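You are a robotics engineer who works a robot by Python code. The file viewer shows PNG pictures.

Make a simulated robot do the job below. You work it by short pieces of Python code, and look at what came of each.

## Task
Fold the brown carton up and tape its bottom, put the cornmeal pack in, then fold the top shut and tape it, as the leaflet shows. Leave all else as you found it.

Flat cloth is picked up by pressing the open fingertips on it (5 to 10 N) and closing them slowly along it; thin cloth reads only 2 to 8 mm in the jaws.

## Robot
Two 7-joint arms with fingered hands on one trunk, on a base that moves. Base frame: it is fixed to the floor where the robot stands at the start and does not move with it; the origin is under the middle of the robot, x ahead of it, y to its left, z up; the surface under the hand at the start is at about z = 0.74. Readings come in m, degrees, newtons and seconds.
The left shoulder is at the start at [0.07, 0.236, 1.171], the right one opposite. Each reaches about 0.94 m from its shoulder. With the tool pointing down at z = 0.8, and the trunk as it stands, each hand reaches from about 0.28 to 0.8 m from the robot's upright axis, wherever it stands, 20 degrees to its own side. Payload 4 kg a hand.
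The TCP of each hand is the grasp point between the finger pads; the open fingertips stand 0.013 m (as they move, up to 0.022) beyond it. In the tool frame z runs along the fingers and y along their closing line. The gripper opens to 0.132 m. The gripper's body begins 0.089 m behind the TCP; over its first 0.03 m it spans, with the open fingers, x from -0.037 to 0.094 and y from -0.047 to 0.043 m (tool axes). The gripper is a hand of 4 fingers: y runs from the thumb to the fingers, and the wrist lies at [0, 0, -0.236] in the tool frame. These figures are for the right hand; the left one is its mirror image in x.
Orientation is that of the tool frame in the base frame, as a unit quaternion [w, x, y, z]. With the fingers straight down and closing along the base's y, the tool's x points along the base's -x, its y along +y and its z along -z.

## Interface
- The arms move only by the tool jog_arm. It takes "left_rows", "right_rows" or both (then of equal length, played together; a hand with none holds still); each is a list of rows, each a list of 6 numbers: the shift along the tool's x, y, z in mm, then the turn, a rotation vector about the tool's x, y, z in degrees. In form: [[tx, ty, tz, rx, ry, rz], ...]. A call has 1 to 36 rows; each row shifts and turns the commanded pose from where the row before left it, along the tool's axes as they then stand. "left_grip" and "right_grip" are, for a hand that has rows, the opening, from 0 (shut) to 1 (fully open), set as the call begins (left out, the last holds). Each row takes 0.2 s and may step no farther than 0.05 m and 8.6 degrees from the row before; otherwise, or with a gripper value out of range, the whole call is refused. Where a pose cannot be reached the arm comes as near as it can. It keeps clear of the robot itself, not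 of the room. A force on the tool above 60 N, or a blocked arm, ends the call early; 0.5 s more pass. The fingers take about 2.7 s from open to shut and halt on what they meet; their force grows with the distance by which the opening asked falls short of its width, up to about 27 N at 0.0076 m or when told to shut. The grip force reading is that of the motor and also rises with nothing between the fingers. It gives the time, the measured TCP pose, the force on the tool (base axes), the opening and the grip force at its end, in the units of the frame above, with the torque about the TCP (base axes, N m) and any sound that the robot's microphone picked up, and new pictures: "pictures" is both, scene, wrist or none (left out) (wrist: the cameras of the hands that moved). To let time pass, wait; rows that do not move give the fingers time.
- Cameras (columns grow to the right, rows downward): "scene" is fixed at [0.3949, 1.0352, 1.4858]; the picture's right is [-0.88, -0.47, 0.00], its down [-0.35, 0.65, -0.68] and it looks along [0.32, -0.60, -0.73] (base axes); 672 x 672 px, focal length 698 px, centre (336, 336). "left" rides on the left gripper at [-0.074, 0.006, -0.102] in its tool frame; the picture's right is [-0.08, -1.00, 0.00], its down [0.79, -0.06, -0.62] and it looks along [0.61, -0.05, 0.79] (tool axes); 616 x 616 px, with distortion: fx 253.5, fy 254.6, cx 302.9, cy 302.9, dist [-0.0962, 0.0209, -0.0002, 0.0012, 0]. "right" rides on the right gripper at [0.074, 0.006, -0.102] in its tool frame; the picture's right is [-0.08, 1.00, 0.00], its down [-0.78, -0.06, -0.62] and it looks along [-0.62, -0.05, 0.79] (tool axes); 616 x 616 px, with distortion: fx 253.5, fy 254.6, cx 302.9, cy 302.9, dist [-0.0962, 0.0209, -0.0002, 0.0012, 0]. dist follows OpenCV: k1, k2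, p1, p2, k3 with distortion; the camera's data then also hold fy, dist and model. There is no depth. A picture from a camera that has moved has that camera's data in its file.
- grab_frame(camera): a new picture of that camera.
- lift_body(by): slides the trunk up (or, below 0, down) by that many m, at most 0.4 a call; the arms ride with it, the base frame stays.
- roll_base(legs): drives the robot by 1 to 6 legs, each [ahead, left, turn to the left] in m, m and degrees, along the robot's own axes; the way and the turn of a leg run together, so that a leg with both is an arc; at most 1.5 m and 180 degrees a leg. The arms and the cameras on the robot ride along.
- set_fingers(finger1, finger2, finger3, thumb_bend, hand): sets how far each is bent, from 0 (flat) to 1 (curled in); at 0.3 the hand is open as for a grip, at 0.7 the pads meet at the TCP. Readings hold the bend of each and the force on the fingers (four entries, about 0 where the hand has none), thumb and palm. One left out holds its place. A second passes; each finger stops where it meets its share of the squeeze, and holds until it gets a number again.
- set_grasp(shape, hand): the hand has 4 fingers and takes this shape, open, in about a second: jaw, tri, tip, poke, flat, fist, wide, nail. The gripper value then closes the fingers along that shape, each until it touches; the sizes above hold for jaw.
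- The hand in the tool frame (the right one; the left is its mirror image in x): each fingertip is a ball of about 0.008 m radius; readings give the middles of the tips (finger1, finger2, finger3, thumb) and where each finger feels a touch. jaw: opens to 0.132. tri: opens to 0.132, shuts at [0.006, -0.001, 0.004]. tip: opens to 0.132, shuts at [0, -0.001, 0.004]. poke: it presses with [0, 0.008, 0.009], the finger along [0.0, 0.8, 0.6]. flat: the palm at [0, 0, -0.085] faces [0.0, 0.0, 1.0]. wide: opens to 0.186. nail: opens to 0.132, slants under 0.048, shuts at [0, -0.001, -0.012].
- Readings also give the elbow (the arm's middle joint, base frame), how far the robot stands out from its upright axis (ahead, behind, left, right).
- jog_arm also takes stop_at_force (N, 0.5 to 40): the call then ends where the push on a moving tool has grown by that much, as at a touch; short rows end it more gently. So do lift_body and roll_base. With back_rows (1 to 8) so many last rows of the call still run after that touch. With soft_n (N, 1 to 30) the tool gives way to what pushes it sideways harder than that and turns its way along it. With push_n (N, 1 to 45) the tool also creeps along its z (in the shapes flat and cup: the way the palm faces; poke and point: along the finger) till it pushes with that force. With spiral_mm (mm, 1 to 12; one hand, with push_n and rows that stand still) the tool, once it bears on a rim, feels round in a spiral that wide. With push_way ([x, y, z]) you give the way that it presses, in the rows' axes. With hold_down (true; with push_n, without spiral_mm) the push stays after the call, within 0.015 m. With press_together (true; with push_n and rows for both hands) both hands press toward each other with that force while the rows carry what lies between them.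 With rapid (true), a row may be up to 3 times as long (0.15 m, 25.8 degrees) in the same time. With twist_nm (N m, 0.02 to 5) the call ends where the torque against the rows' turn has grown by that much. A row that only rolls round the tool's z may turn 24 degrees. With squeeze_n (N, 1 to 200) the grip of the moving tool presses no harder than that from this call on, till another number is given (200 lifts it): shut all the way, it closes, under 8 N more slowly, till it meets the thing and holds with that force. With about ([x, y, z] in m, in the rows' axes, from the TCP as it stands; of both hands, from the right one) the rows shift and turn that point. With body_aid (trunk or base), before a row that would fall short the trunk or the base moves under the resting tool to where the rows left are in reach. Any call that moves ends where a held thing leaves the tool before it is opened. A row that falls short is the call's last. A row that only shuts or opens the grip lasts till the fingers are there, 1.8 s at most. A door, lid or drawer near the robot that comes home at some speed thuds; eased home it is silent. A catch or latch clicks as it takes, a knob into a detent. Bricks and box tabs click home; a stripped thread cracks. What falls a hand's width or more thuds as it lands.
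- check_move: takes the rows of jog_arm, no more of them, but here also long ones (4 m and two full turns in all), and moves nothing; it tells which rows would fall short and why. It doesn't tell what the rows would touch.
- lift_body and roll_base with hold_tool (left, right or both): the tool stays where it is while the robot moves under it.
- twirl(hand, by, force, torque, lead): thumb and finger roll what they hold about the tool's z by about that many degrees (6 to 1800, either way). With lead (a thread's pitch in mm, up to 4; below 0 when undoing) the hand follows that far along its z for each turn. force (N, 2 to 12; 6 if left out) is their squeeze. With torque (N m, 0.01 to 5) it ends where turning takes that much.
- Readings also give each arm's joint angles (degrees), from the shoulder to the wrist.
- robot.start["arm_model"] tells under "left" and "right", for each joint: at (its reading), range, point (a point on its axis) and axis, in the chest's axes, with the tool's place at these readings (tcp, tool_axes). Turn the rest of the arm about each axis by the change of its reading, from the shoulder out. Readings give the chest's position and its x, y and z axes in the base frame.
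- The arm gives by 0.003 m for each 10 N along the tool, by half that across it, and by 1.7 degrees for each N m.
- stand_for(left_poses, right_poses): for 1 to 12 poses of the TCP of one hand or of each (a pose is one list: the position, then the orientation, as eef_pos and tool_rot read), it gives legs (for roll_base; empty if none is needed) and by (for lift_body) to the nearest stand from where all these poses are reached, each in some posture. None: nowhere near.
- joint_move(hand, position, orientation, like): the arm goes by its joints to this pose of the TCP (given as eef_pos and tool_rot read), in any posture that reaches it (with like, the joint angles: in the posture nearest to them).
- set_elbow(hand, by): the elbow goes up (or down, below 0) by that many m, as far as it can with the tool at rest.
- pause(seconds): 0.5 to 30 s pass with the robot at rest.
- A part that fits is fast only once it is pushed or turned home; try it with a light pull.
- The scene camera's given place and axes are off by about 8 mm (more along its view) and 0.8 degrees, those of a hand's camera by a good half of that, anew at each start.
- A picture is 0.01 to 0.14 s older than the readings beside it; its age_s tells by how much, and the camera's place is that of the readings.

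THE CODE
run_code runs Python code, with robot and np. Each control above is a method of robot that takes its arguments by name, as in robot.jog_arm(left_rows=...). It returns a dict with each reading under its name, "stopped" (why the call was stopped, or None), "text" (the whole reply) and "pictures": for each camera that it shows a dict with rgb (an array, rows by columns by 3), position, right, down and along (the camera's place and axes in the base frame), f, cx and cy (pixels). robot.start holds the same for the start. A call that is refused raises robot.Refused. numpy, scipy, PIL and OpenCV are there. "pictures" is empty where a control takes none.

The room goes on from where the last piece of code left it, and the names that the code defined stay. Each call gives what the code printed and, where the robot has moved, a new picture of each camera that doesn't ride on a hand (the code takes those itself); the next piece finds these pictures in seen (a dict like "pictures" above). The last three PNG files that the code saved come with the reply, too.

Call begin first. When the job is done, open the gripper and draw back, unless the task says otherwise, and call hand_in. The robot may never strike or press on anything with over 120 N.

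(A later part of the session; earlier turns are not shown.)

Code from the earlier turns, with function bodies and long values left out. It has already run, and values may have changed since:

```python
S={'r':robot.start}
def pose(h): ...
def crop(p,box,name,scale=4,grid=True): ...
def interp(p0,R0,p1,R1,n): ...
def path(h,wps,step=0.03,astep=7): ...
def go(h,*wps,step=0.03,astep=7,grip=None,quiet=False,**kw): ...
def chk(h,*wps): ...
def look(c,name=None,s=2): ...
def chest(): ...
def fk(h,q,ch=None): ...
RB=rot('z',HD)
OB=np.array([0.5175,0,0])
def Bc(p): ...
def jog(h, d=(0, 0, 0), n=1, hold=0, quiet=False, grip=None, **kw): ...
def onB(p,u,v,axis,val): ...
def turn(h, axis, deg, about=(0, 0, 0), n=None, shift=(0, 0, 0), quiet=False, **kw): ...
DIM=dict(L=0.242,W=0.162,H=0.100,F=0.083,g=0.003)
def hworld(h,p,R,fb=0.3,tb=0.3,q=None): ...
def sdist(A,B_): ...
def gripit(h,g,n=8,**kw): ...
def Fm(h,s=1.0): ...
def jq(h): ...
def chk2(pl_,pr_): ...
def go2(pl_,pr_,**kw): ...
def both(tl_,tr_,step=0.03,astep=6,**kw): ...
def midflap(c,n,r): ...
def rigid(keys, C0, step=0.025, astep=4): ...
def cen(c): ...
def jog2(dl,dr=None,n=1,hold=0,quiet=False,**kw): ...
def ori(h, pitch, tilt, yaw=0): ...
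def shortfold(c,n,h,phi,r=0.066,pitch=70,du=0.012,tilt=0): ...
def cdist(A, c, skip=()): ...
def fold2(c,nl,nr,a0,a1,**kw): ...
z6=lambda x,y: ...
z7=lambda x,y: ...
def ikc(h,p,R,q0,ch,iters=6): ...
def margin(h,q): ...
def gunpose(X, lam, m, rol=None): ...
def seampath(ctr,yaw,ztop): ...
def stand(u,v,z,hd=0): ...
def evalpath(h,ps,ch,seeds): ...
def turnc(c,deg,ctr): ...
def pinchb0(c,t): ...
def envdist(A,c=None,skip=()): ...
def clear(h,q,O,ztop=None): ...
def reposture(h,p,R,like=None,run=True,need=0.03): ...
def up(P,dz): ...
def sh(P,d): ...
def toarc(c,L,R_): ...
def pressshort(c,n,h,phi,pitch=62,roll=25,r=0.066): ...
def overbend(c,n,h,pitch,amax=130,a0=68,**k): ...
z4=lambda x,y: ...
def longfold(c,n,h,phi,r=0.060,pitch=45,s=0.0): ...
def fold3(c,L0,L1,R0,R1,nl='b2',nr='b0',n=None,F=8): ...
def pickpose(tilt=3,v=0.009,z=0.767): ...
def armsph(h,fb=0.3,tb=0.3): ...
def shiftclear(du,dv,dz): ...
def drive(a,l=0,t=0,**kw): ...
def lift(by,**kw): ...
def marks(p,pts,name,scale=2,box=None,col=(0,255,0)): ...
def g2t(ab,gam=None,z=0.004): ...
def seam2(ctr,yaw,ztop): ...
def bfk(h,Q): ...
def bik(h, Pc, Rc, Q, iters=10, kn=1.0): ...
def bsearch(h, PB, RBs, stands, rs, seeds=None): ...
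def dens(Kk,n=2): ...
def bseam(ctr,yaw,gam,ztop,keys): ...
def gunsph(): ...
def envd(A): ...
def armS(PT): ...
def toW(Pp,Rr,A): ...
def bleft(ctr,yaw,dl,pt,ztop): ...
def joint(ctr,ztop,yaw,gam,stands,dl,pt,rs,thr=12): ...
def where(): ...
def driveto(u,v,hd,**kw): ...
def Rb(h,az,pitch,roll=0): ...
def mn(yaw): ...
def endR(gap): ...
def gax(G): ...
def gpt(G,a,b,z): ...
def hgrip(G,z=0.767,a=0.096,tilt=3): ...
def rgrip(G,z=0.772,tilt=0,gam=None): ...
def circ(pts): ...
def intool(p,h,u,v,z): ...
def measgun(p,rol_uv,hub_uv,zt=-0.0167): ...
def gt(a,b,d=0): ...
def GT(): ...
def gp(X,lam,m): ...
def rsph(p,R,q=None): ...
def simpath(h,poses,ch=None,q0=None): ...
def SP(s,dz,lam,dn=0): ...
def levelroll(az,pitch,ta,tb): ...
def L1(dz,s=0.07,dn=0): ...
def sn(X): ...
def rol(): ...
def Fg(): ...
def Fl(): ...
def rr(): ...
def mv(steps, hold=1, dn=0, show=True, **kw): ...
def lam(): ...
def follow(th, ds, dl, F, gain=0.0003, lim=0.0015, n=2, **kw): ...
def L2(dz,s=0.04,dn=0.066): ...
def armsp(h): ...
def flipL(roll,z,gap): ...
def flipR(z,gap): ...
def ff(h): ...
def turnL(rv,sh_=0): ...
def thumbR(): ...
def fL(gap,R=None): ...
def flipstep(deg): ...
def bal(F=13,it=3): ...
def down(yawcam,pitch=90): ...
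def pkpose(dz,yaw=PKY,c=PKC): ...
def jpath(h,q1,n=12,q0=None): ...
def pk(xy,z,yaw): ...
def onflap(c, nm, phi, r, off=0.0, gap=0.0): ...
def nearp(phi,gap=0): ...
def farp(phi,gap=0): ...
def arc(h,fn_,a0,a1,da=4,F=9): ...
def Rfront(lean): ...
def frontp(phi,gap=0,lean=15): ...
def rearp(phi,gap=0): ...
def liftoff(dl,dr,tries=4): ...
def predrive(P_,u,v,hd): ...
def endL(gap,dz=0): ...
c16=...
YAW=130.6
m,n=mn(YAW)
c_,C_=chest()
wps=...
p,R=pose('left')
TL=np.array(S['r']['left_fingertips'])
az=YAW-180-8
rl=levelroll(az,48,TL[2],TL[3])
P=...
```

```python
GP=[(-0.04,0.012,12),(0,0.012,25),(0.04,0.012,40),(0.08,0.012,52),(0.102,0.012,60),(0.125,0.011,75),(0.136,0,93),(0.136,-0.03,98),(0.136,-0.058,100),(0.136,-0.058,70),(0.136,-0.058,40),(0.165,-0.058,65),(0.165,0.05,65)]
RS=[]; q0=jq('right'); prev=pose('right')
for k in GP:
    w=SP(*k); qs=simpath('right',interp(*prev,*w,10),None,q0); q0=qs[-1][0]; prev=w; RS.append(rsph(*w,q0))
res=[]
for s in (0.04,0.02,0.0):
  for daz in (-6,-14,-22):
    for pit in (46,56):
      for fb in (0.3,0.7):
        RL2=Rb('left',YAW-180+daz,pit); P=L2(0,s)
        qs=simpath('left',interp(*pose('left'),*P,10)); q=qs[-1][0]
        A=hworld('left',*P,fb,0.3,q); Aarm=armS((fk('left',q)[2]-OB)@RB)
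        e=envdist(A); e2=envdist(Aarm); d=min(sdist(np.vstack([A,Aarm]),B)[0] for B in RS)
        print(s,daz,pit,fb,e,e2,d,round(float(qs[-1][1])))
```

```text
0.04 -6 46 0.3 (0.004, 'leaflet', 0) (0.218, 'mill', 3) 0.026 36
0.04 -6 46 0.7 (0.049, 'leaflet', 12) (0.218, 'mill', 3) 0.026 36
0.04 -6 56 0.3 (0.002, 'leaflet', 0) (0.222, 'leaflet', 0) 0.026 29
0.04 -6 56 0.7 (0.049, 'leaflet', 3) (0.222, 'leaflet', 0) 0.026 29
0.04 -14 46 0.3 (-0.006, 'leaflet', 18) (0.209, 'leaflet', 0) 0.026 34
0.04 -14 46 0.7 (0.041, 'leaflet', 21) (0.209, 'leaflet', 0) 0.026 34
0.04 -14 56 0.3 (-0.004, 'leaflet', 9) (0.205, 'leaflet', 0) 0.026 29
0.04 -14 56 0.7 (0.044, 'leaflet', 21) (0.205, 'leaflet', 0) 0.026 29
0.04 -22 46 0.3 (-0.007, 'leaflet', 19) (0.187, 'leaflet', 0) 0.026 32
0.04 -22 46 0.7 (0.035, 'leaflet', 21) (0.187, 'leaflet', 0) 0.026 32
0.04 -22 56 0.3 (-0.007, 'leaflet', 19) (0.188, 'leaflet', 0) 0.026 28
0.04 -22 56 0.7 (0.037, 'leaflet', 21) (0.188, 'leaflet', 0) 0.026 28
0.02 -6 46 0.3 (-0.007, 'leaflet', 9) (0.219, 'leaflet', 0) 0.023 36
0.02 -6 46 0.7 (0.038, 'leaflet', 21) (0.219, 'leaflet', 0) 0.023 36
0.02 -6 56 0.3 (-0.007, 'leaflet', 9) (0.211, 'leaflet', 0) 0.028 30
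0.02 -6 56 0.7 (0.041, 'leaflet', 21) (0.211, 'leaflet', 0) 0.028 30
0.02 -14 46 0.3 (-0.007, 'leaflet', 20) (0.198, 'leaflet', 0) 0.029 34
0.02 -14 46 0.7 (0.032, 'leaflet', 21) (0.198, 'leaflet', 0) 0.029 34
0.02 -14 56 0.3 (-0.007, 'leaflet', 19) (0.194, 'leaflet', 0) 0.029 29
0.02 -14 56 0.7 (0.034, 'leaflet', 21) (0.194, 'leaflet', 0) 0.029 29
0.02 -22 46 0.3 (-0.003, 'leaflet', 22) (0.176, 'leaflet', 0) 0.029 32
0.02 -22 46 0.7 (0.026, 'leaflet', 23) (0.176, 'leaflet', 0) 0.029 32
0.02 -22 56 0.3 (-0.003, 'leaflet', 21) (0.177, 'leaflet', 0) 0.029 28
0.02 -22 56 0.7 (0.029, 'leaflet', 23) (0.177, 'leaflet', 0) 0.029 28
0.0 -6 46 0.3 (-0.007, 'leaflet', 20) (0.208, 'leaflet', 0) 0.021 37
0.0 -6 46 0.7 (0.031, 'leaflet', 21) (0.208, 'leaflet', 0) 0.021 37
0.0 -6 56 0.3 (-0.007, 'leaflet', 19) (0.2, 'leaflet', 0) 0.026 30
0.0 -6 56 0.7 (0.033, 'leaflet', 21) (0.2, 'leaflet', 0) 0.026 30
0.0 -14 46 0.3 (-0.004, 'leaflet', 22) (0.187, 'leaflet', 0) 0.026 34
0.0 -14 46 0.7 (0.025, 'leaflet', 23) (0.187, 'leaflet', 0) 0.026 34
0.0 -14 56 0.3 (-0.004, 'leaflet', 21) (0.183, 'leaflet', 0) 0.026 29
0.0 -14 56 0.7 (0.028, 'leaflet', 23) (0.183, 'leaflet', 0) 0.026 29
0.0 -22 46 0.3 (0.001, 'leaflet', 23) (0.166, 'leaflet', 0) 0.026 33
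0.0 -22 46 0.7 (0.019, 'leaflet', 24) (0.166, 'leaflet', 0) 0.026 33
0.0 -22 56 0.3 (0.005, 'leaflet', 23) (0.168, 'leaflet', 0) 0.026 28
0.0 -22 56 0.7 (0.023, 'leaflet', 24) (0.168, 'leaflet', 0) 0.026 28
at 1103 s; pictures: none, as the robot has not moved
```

```python
RL2=Rb('left',YAW-180-14,46)
go('left',L1(0.09),L1(0.035),step=0.02,astep=5)
f0=Fm('left',0.6); print(f0)
for i in range(12):
    jog('left',(0,0,-0.003),n=1,hold=1,quiet=True)
    p,R=pose('left'); T=np.array(S['r']['left_fingertips'])
    print(sn(Bc(p+R@T[2])),sn(Bc(p+R@T[3])),Fl(),ff('left'))
    if Fl()[2]>9: break
pl_=look('left'); pr_=look('right')
```

```text
left B [0.117  0.3274 0.9007] z [ 0.36 -0.56 -0.75] y [0.93 0.25 0.26] F [-0.4 -0.2 -0.4] w 0.0349 gf 0.0 ff [0.0, 0.1, 0.1, 0.0, 0.1, 0.1]
[-0.1 -0.3 -0.5]
[0.0645 0.029  0.0395] [ 0.0739 -0.0288  0.0394] [-0.5  0.2 -0.9] [0.  0.  0.  0.1 0.  0. ]
[0.0664 0.0283 0.0367] [ 0.0758 -0.0295  0.0366] [-0.6 -0.3  0.3] [0.  0.  0.  0.1 0.  0.1]
[0.0653 0.0293 0.0338] [ 0.0747 -0.0285  0.0337] [0.5 0.3 0. ] [0. 0. 0. 0. 0. 0.]
[0.0665 0.0293 0.0312] [ 0.0752 -0.0274  0.032 ] [-0.9  0.5  1.5] [0.  0.1 1.  0.  0.8 0. ]
[0.0653 0.0284 0.0286] [ 0.0742 -0.0284  0.0294] [0.3 0.6 2.7] [0.1 0.  0.9 0.  1.3 0. ]
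[0.0667 0.0277 0.0259] [ 0.0768 -0.0296  0.0271] [-0.3  0.4  2.4] [0.  0.1 1.6 0.  1.5 0. ]
[0.0665 0.0286 0.0212] [ 0.0752 -0.0281  0.0226] [ 0.7 -0.2  4. ] [0.1 0.  1.8 0.  1.8 0.1]
[0.0654 0.0282 0.0191] [ 0.0751 -0.0297  0.0209] [0.5 1.  3.8] [0.  0.  2.2 0.  1.7 0. ]
[0.0651 0.0277 0.0176] [ 0.0743 -0.0285  0.0187] [ 1.2 -0.5  4.4] [0.1 0.1 2.6 0.  2.4 0. ]
[0.0656 0.0288 0.0167] [ 0.0759 -0.0282  0.017 ] [ 0.5 -0.   6. ] [0.  0.  2.7 0.  2.8 0. ]
[0.0654 0.028  0.0134] [ 0.0749 -0.0283  0.0151] [-0.1  0.7  6.2] [0.  0.  3.1 0.  3.1 0. ]
[0.0651 0.0282 0.0104] [ 0.0737 -0.0287  0.0104] [ 1.5 -1.   5.9] [0.  0.  3.2 0.  3.8 0. ]
at 1115 s; pictures: scene, left.png, right.png
```

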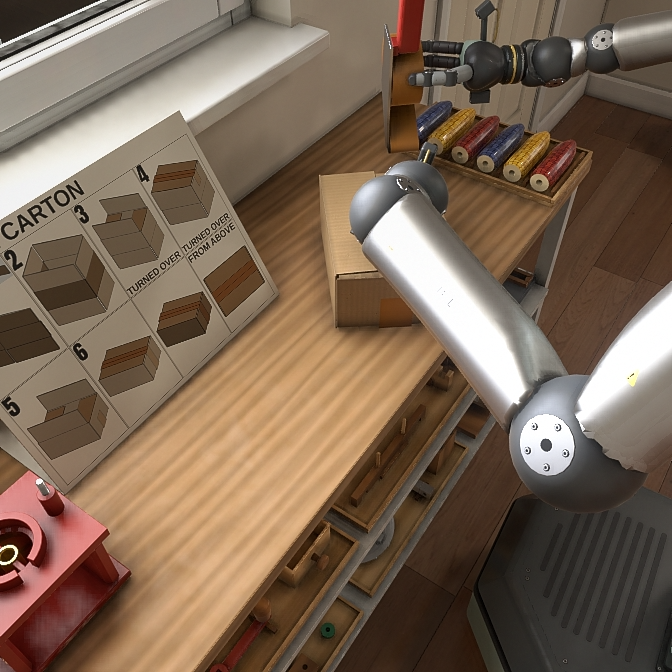

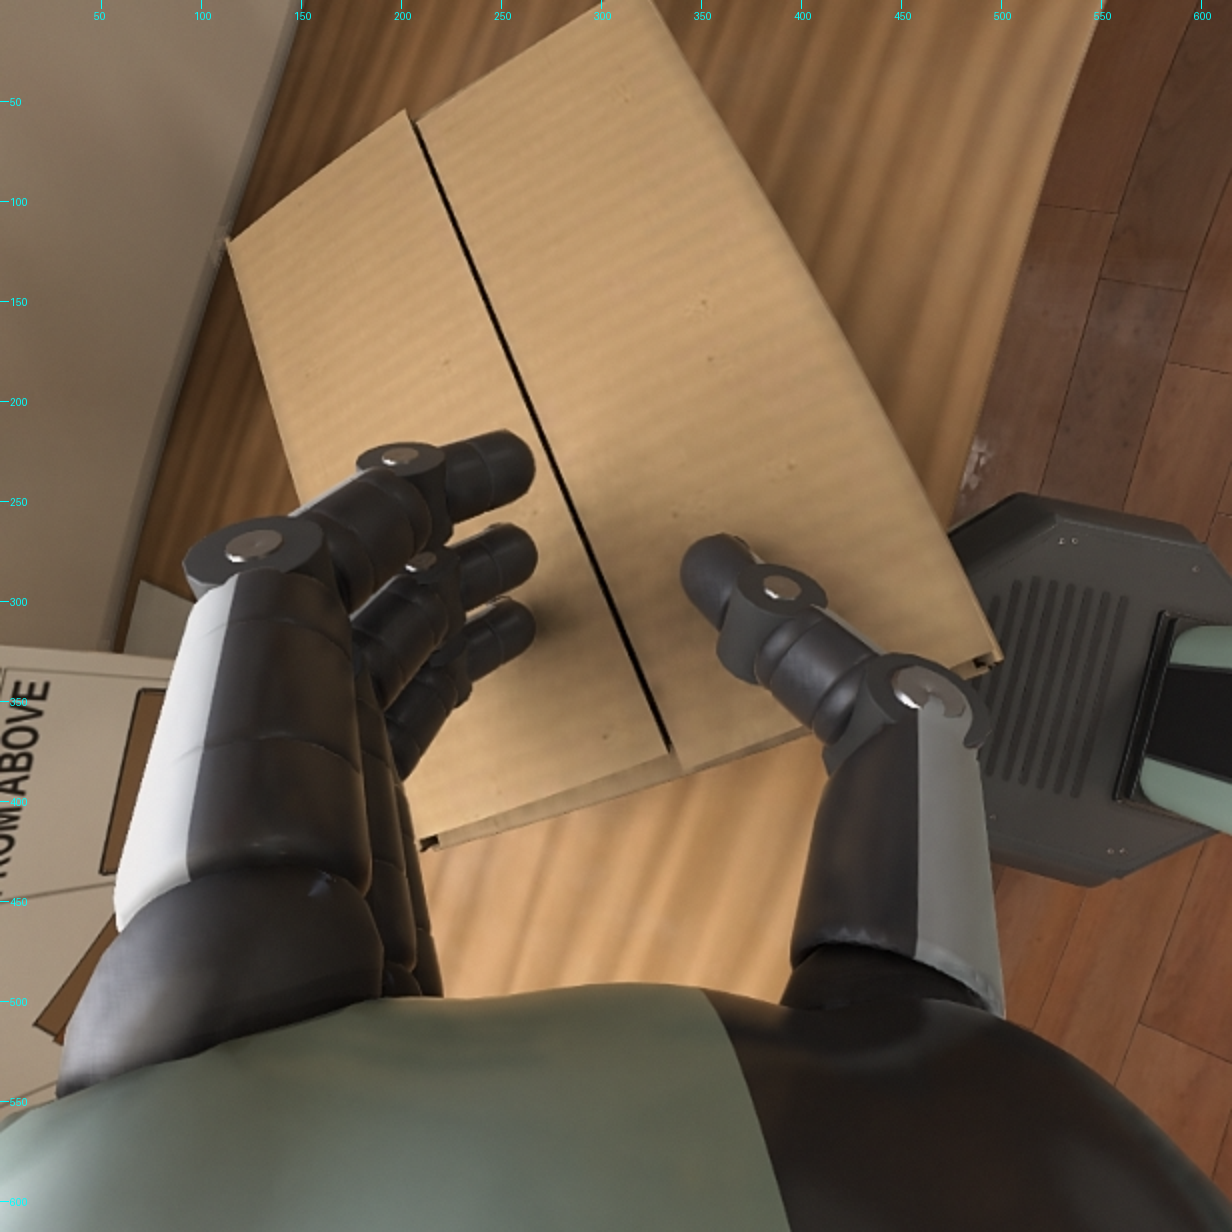

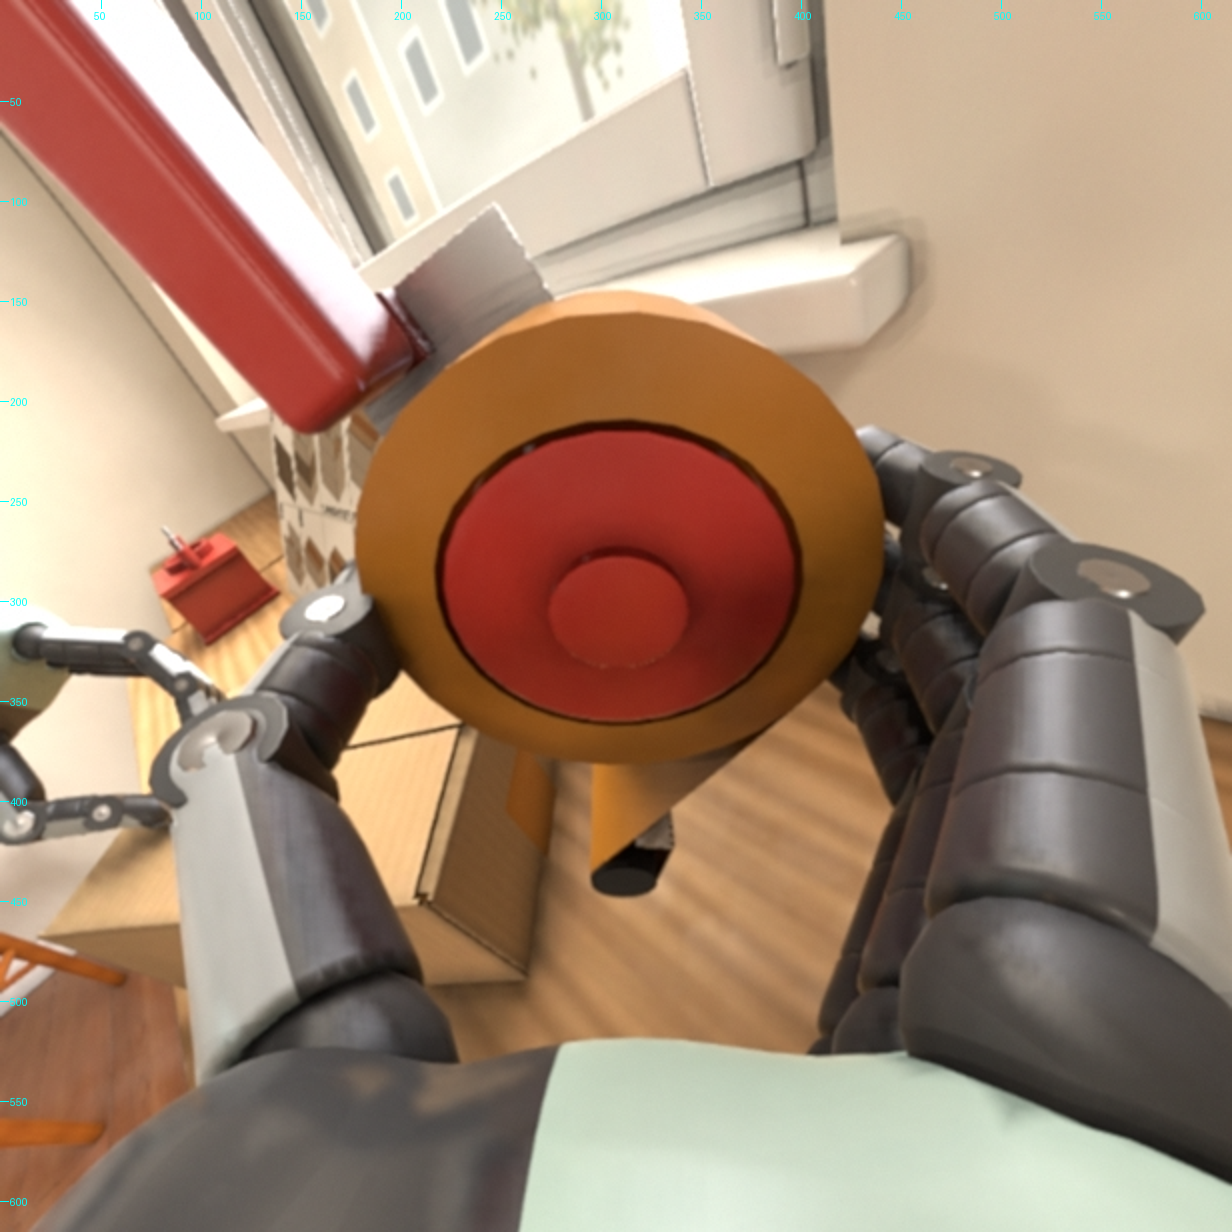

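```python
def ltips():
    p,R=pose('left'); T=np.array(S['r']['left_fingertips']); print(sn(Bc(p+R@T[2])),sn(Bc(p+R@T[3])),Fl(),ff('left'))
for i in range(8):
    jog('left',(0,0,-0.002),n=1,hold=1,quiet=True); ltips()
    if ff('left')[[2,4]].sum()>13: break
pl_=look('left'); pr_=look('right')
crop(pr_,(160,340,360,520),'rc.png',6)
```

```text
[0.065  0.0281 0.0099] [ 0.0738 -0.0287  0.0099] [ 1.5  0.1 11.8] [0.1 0.1 3.4 0.  8.3 0. ]
[0.0657 0.0275 0.0094] [ 0.0759 -0.0296  0.0112] [ 2.4 -0.8 13.6] [ 0.   0.   3.4  0.  10.3  0.1]
at 1116 s; pictures: scene, left.png, right.png, rc.png
```

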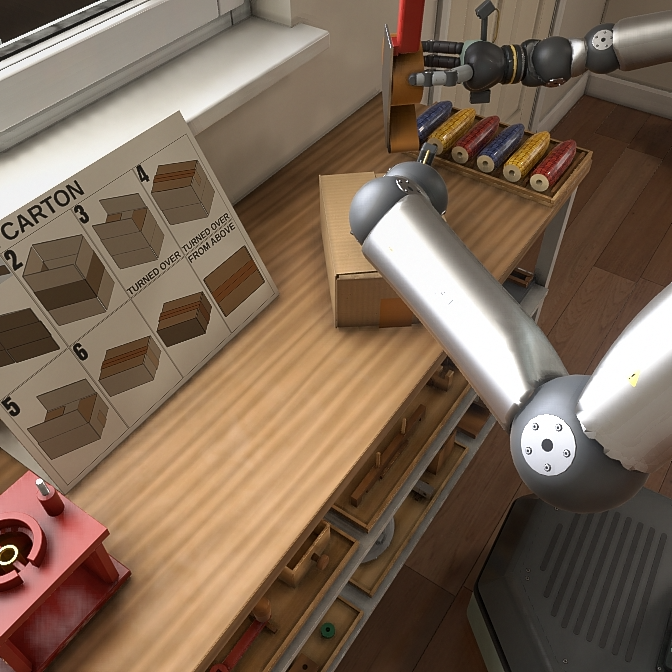

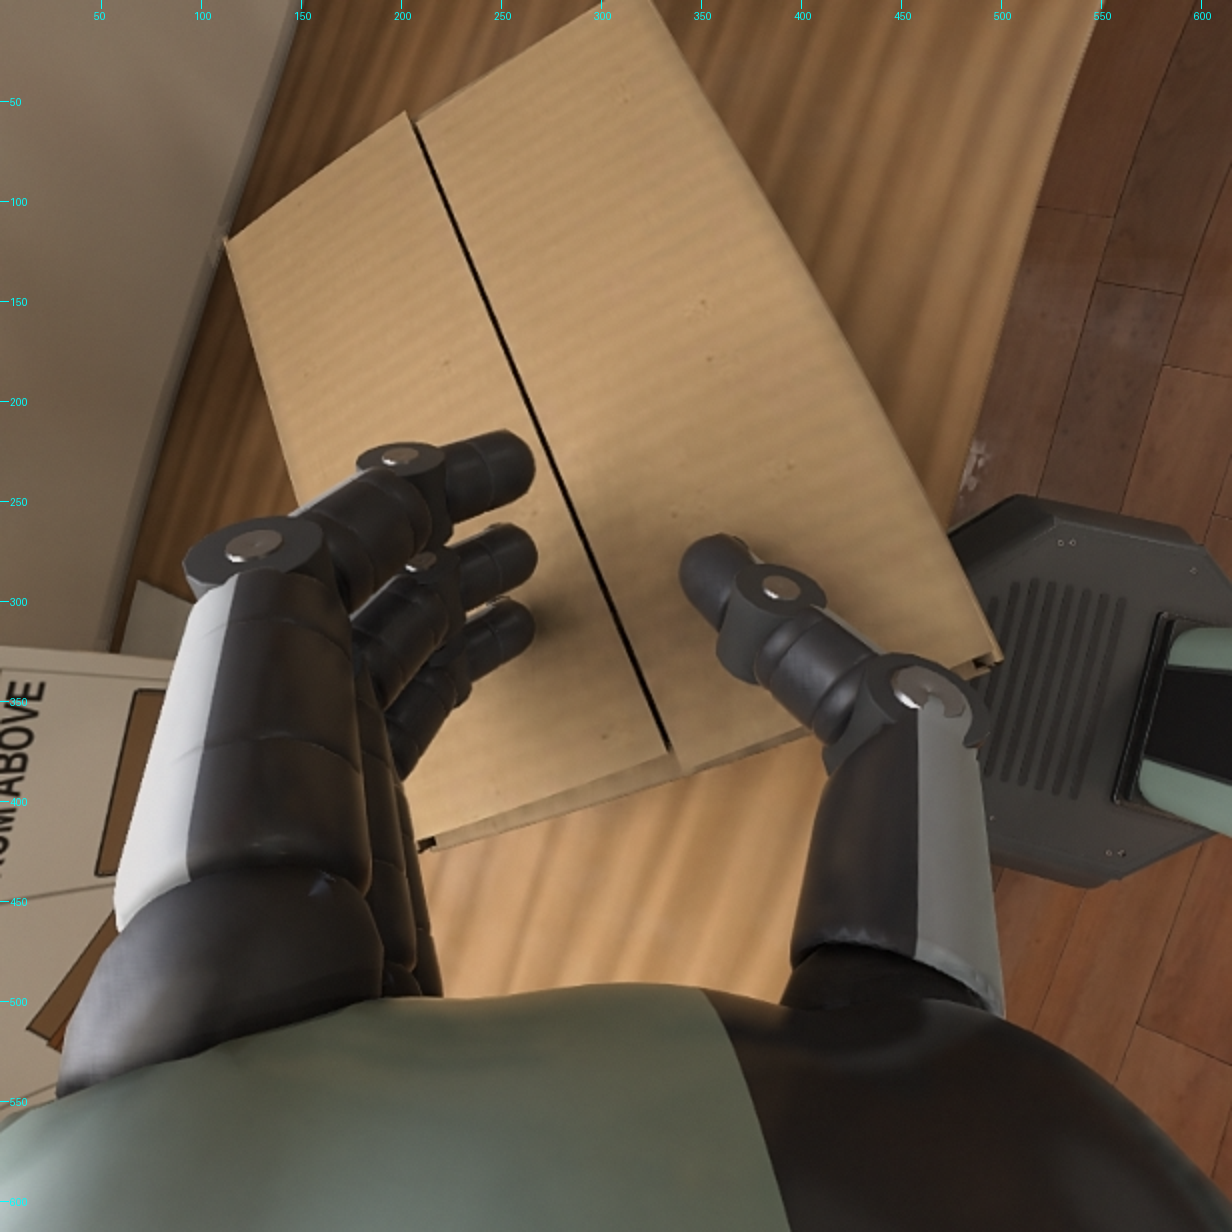

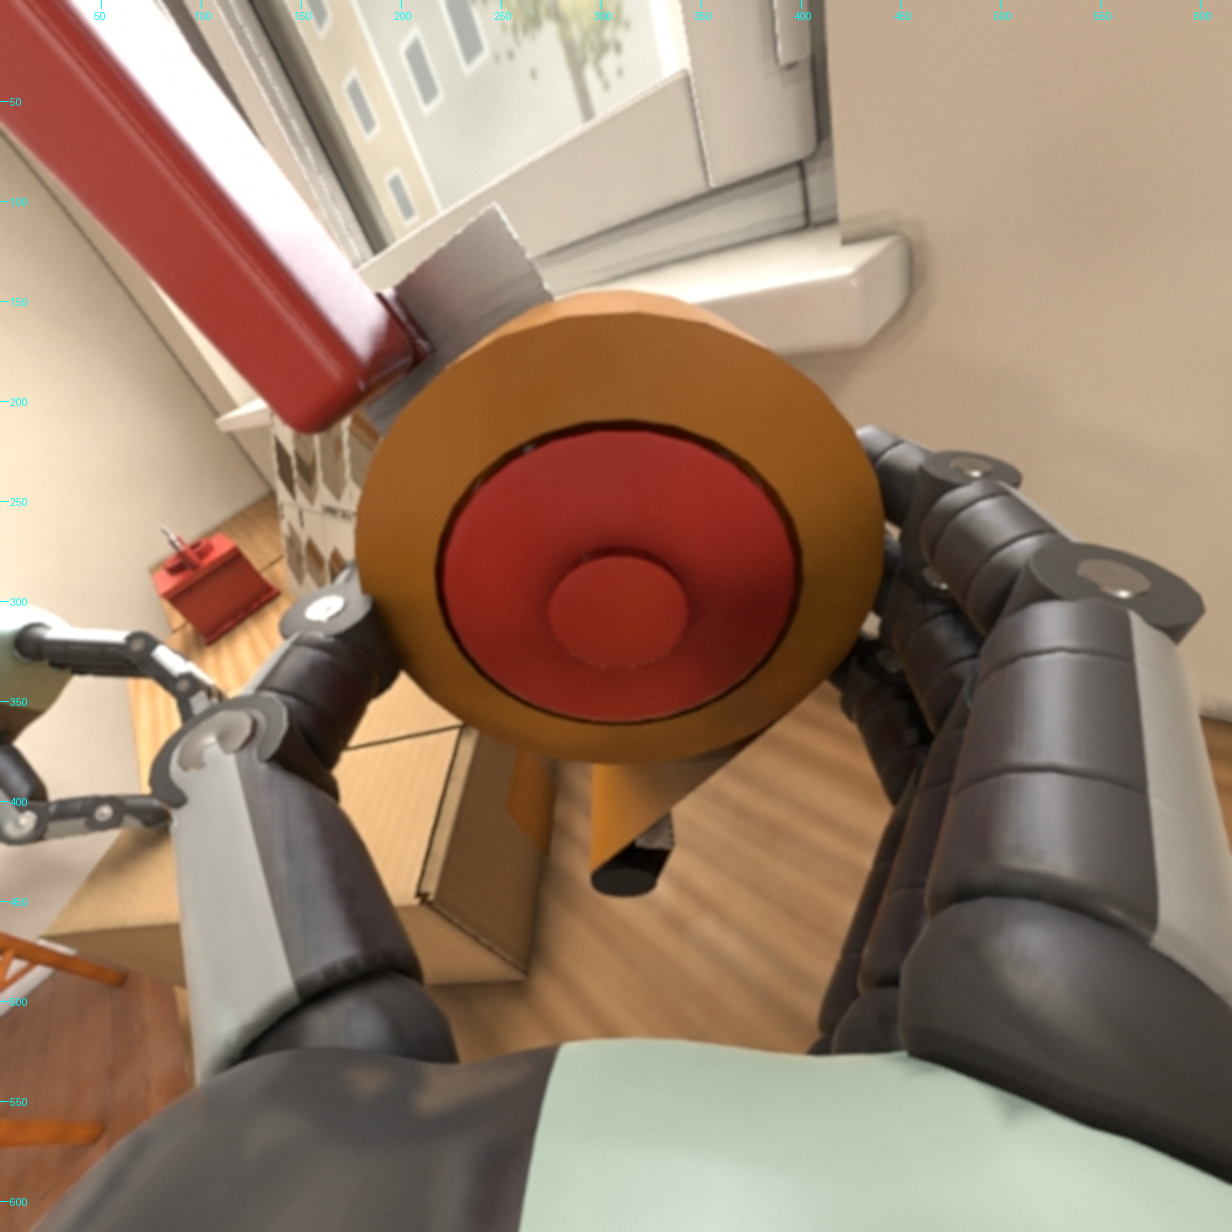

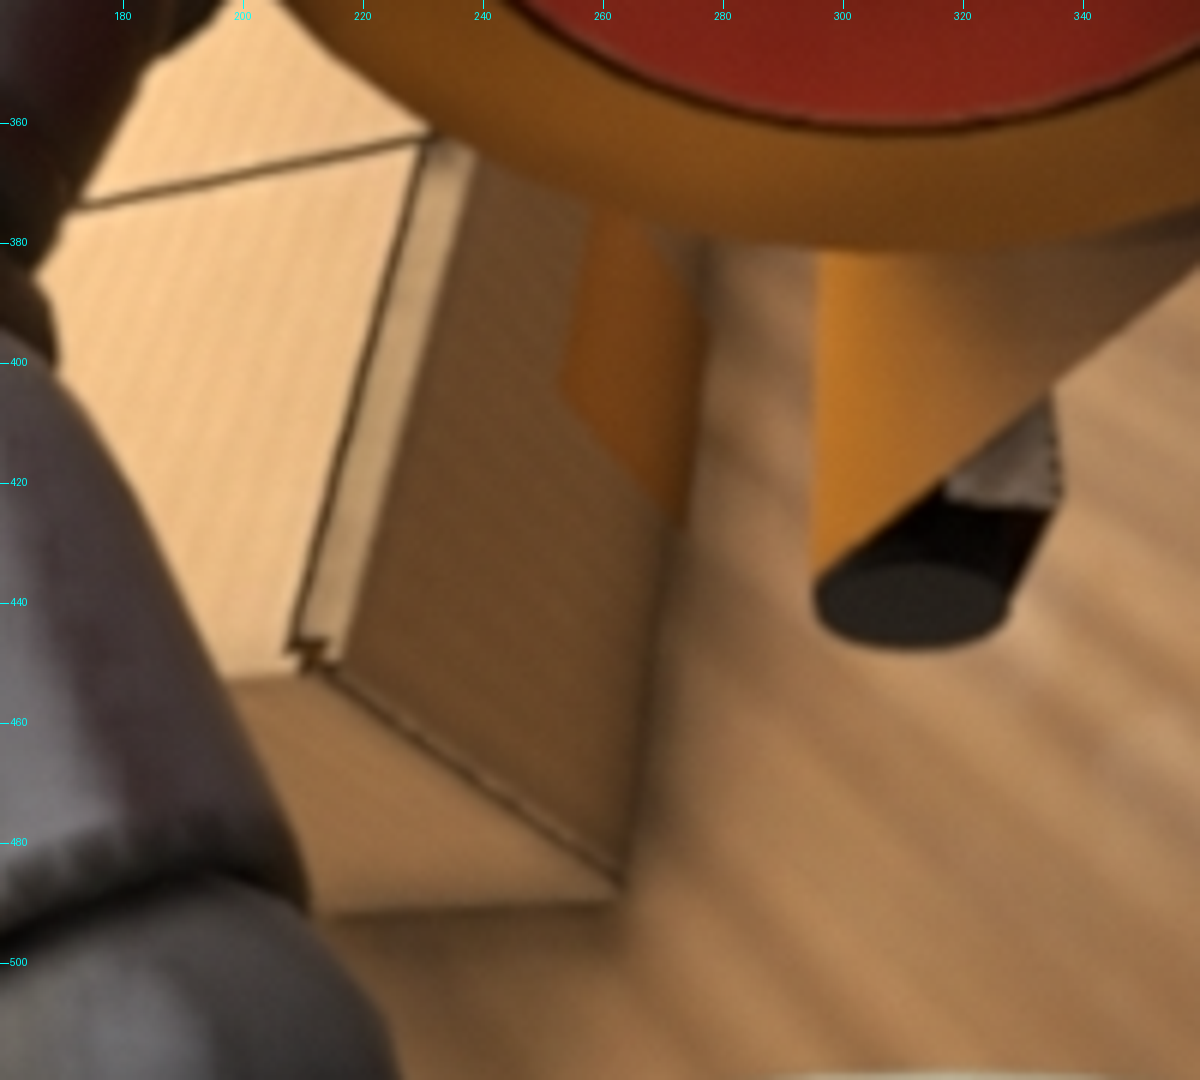

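```python
for i in range(3):
    turn('left',m,1.2,about=(TL[2]*0.3+TL[3]*0.7),quiet=True); robot_=Fm('left',0.5); ltips()
    if ff('left')[2]>6: break
pl_=look('left')
crop(pl_,(170,30,270,130),'a.png',8); crop(pl_,(290,330,390,430),'b.png',8)
```

```text
[0.0656 0.0287 0.0088] [ 0.0757 -0.0284  0.0114] [ 2.1 -0.5 12.9] [0.  0.1 5.  0.1 8.4 0. ]
[0.0652 0.0302 0.0079] [ 0.074  -0.0277  0.0109] [ 2.3  0.3 13.3] [ 0.1  0.  10.8  0.   3.   0. ]
at 1118 s; pictures: scene, left.png, a.png, b.png
```

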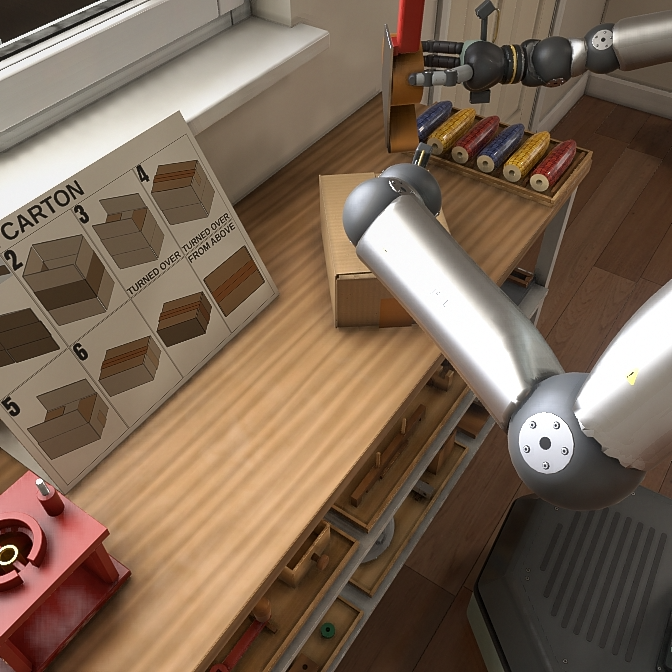

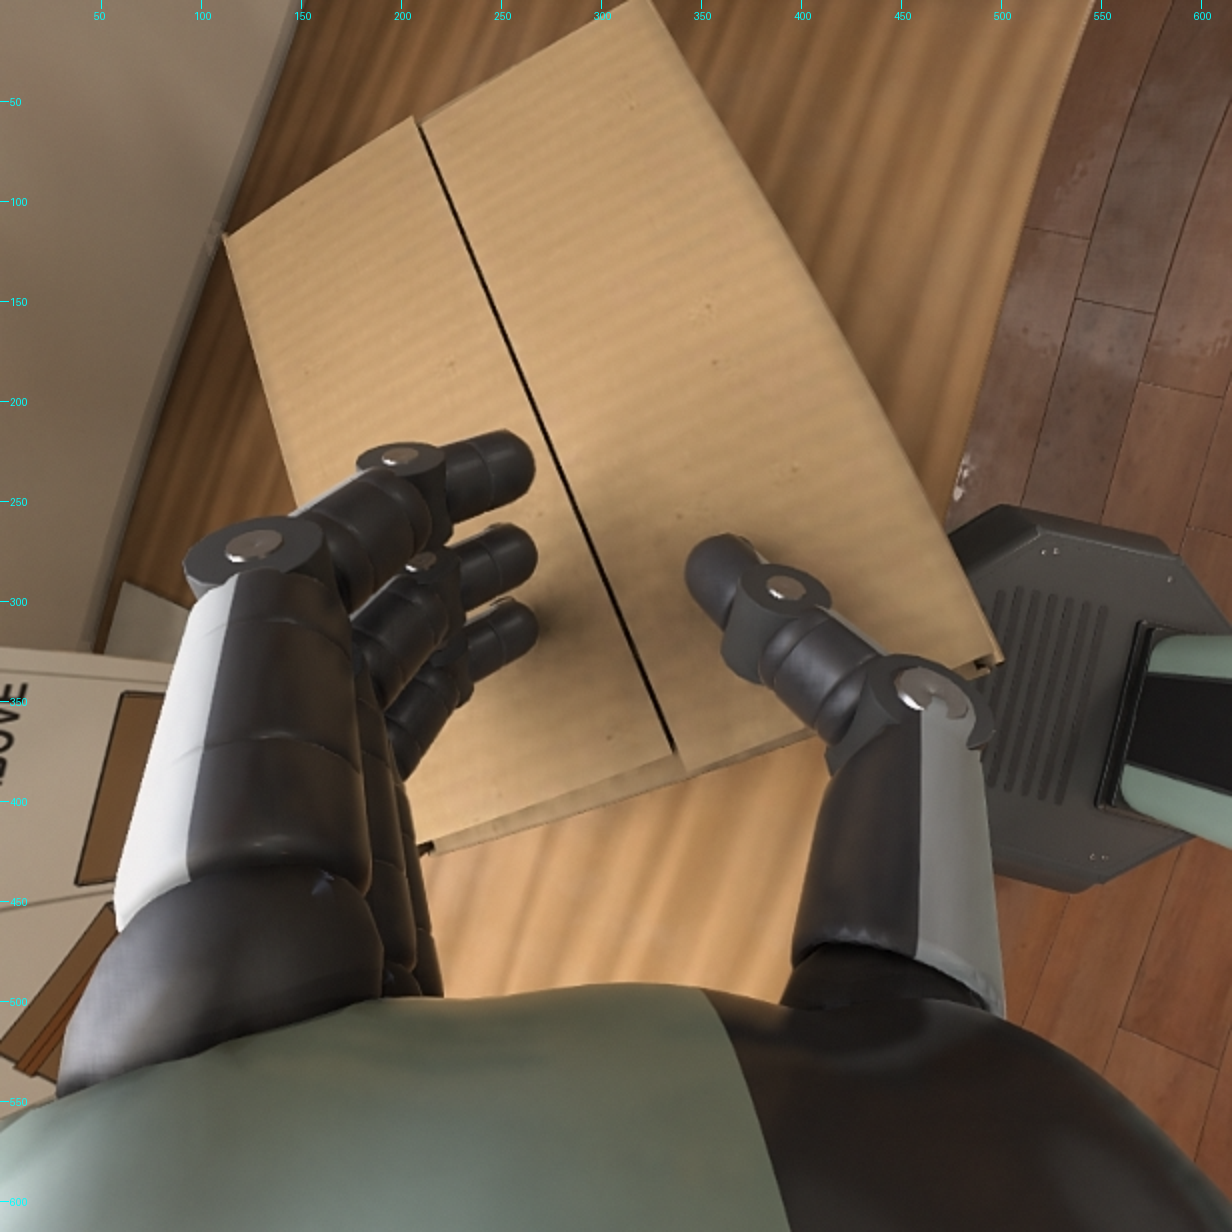

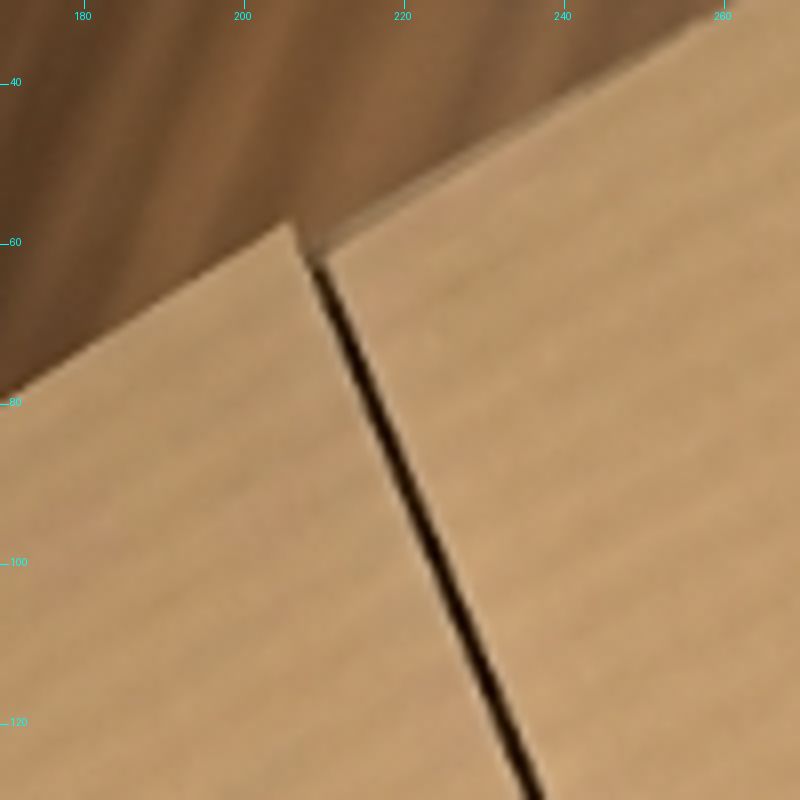

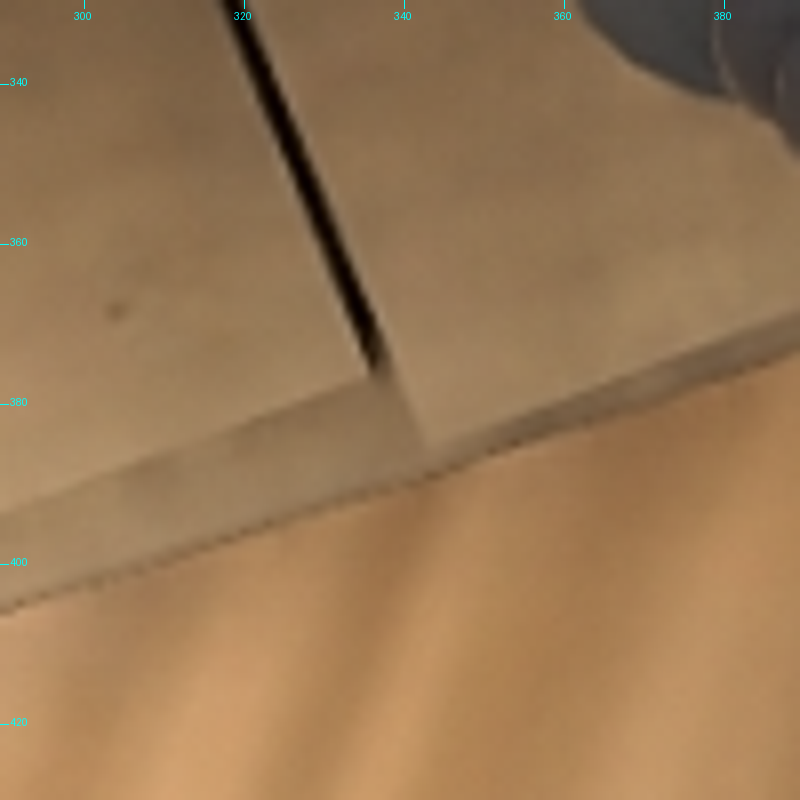

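```python
for z in (0.846,0.8475):
    A=[onB(pl_,u,v,2,z) for u,v in [(205.8,57),(210.3,62),(335.5,376),(343,386),(111,117),(501,331)]]
    print(np.array([sn(a) for a in A]))
turn('left',m,-0.7,about=(TL[2]*0.5+TL[3]*0.5),quiet=True); Fm('left',0.5); ltips()
```

```text
[[-0.1199  0.0005  0.    ]
 [-0.1136 -0.0011  0.    ]
 [ 0.1152  0.0007  0.    ]
 [ 0.1217 -0.0011  0.    ]
 [-0.1225  0.0875  0.    ]
 [ 0.125  -0.0885  0.    ]]
[[-0.1177  0.0003  0.0015]
 [-0.1115 -0.0013  0.0015]
 [ 0.1149  0.0005  0.0015]
 [ 0.1214 -0.0013  0.0015]
 [-0.1202  0.0864  0.0015]
 [ 0.1246 -0.0878  0.0015]]
[0.067  0.0291 0.0084] [ 0.0757 -0.0288  0.011 ] [ 1.4 -2.1 12.8] [0.  0.1 8.3 0.  4.6 0. ]
at 1119 s; pictures: scene
```

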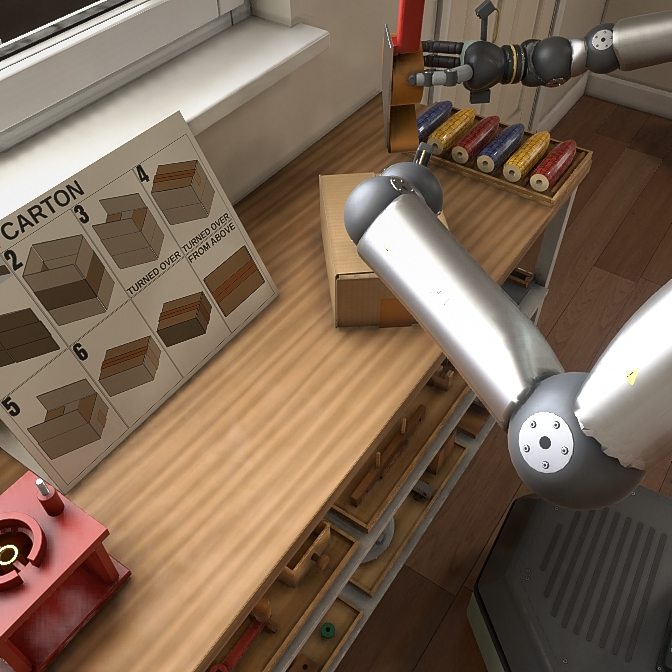

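```python
CC=np.array([0.1628,0.2801,0.847])
wp=[SP(-0.175,-0.05,-8),SP(-0.147,-0.052,-15)]
poses=path('right',wp,0.012,4); qs=simpath('right',poses)
print([envdist(rsph(p,R,q)) for (p,R),(q,mg) in zip(poses,qs)])
go('right',*wp,step=0.012,astep=4,stop_at_force=8)
Fm('right',0.6); rr(); print(lam(),jq('right'))
pl_=look('left'); pr_=look('right')
```

```text
[(0.081, 'bench', 63), (0.075, 'bench', 63), (0.069, 'bench', 63), (0.063, 'bench', 63), (0.058, 'bench', 63), (0.053, 'tray', 43), (0.048, 'bench', 63), (0.043, 'bench', 63), (0.041, 'bench', 63), (0.04, 'bench', 63)]
right B [0.3102 0.0986 0.8775] z [0.76 0.65 0.  ] y [ 0.47 -0.55 -0.69] F [ 0.3 -0.9 -3.9] w 0.093 gf 26.6 ff [11.0, 10.2, 10.8, 0.2, 27.8, 0.0]
roller [-0.1483  0.0026 -0.0535] Fg [0.9 1.2 0.6] Fl [ 1.8 -2.  12.8] T [0.04 0.01 0.01] [11.0, 10.3, 10.9, 0.0, 27.8, 0.0] 
-14.61840238099493 [ 19.5  27.6 -27.1  54.7 -17.   36.6 157.1]
at 1125 s; pictures: scene, left.png, right.png
```

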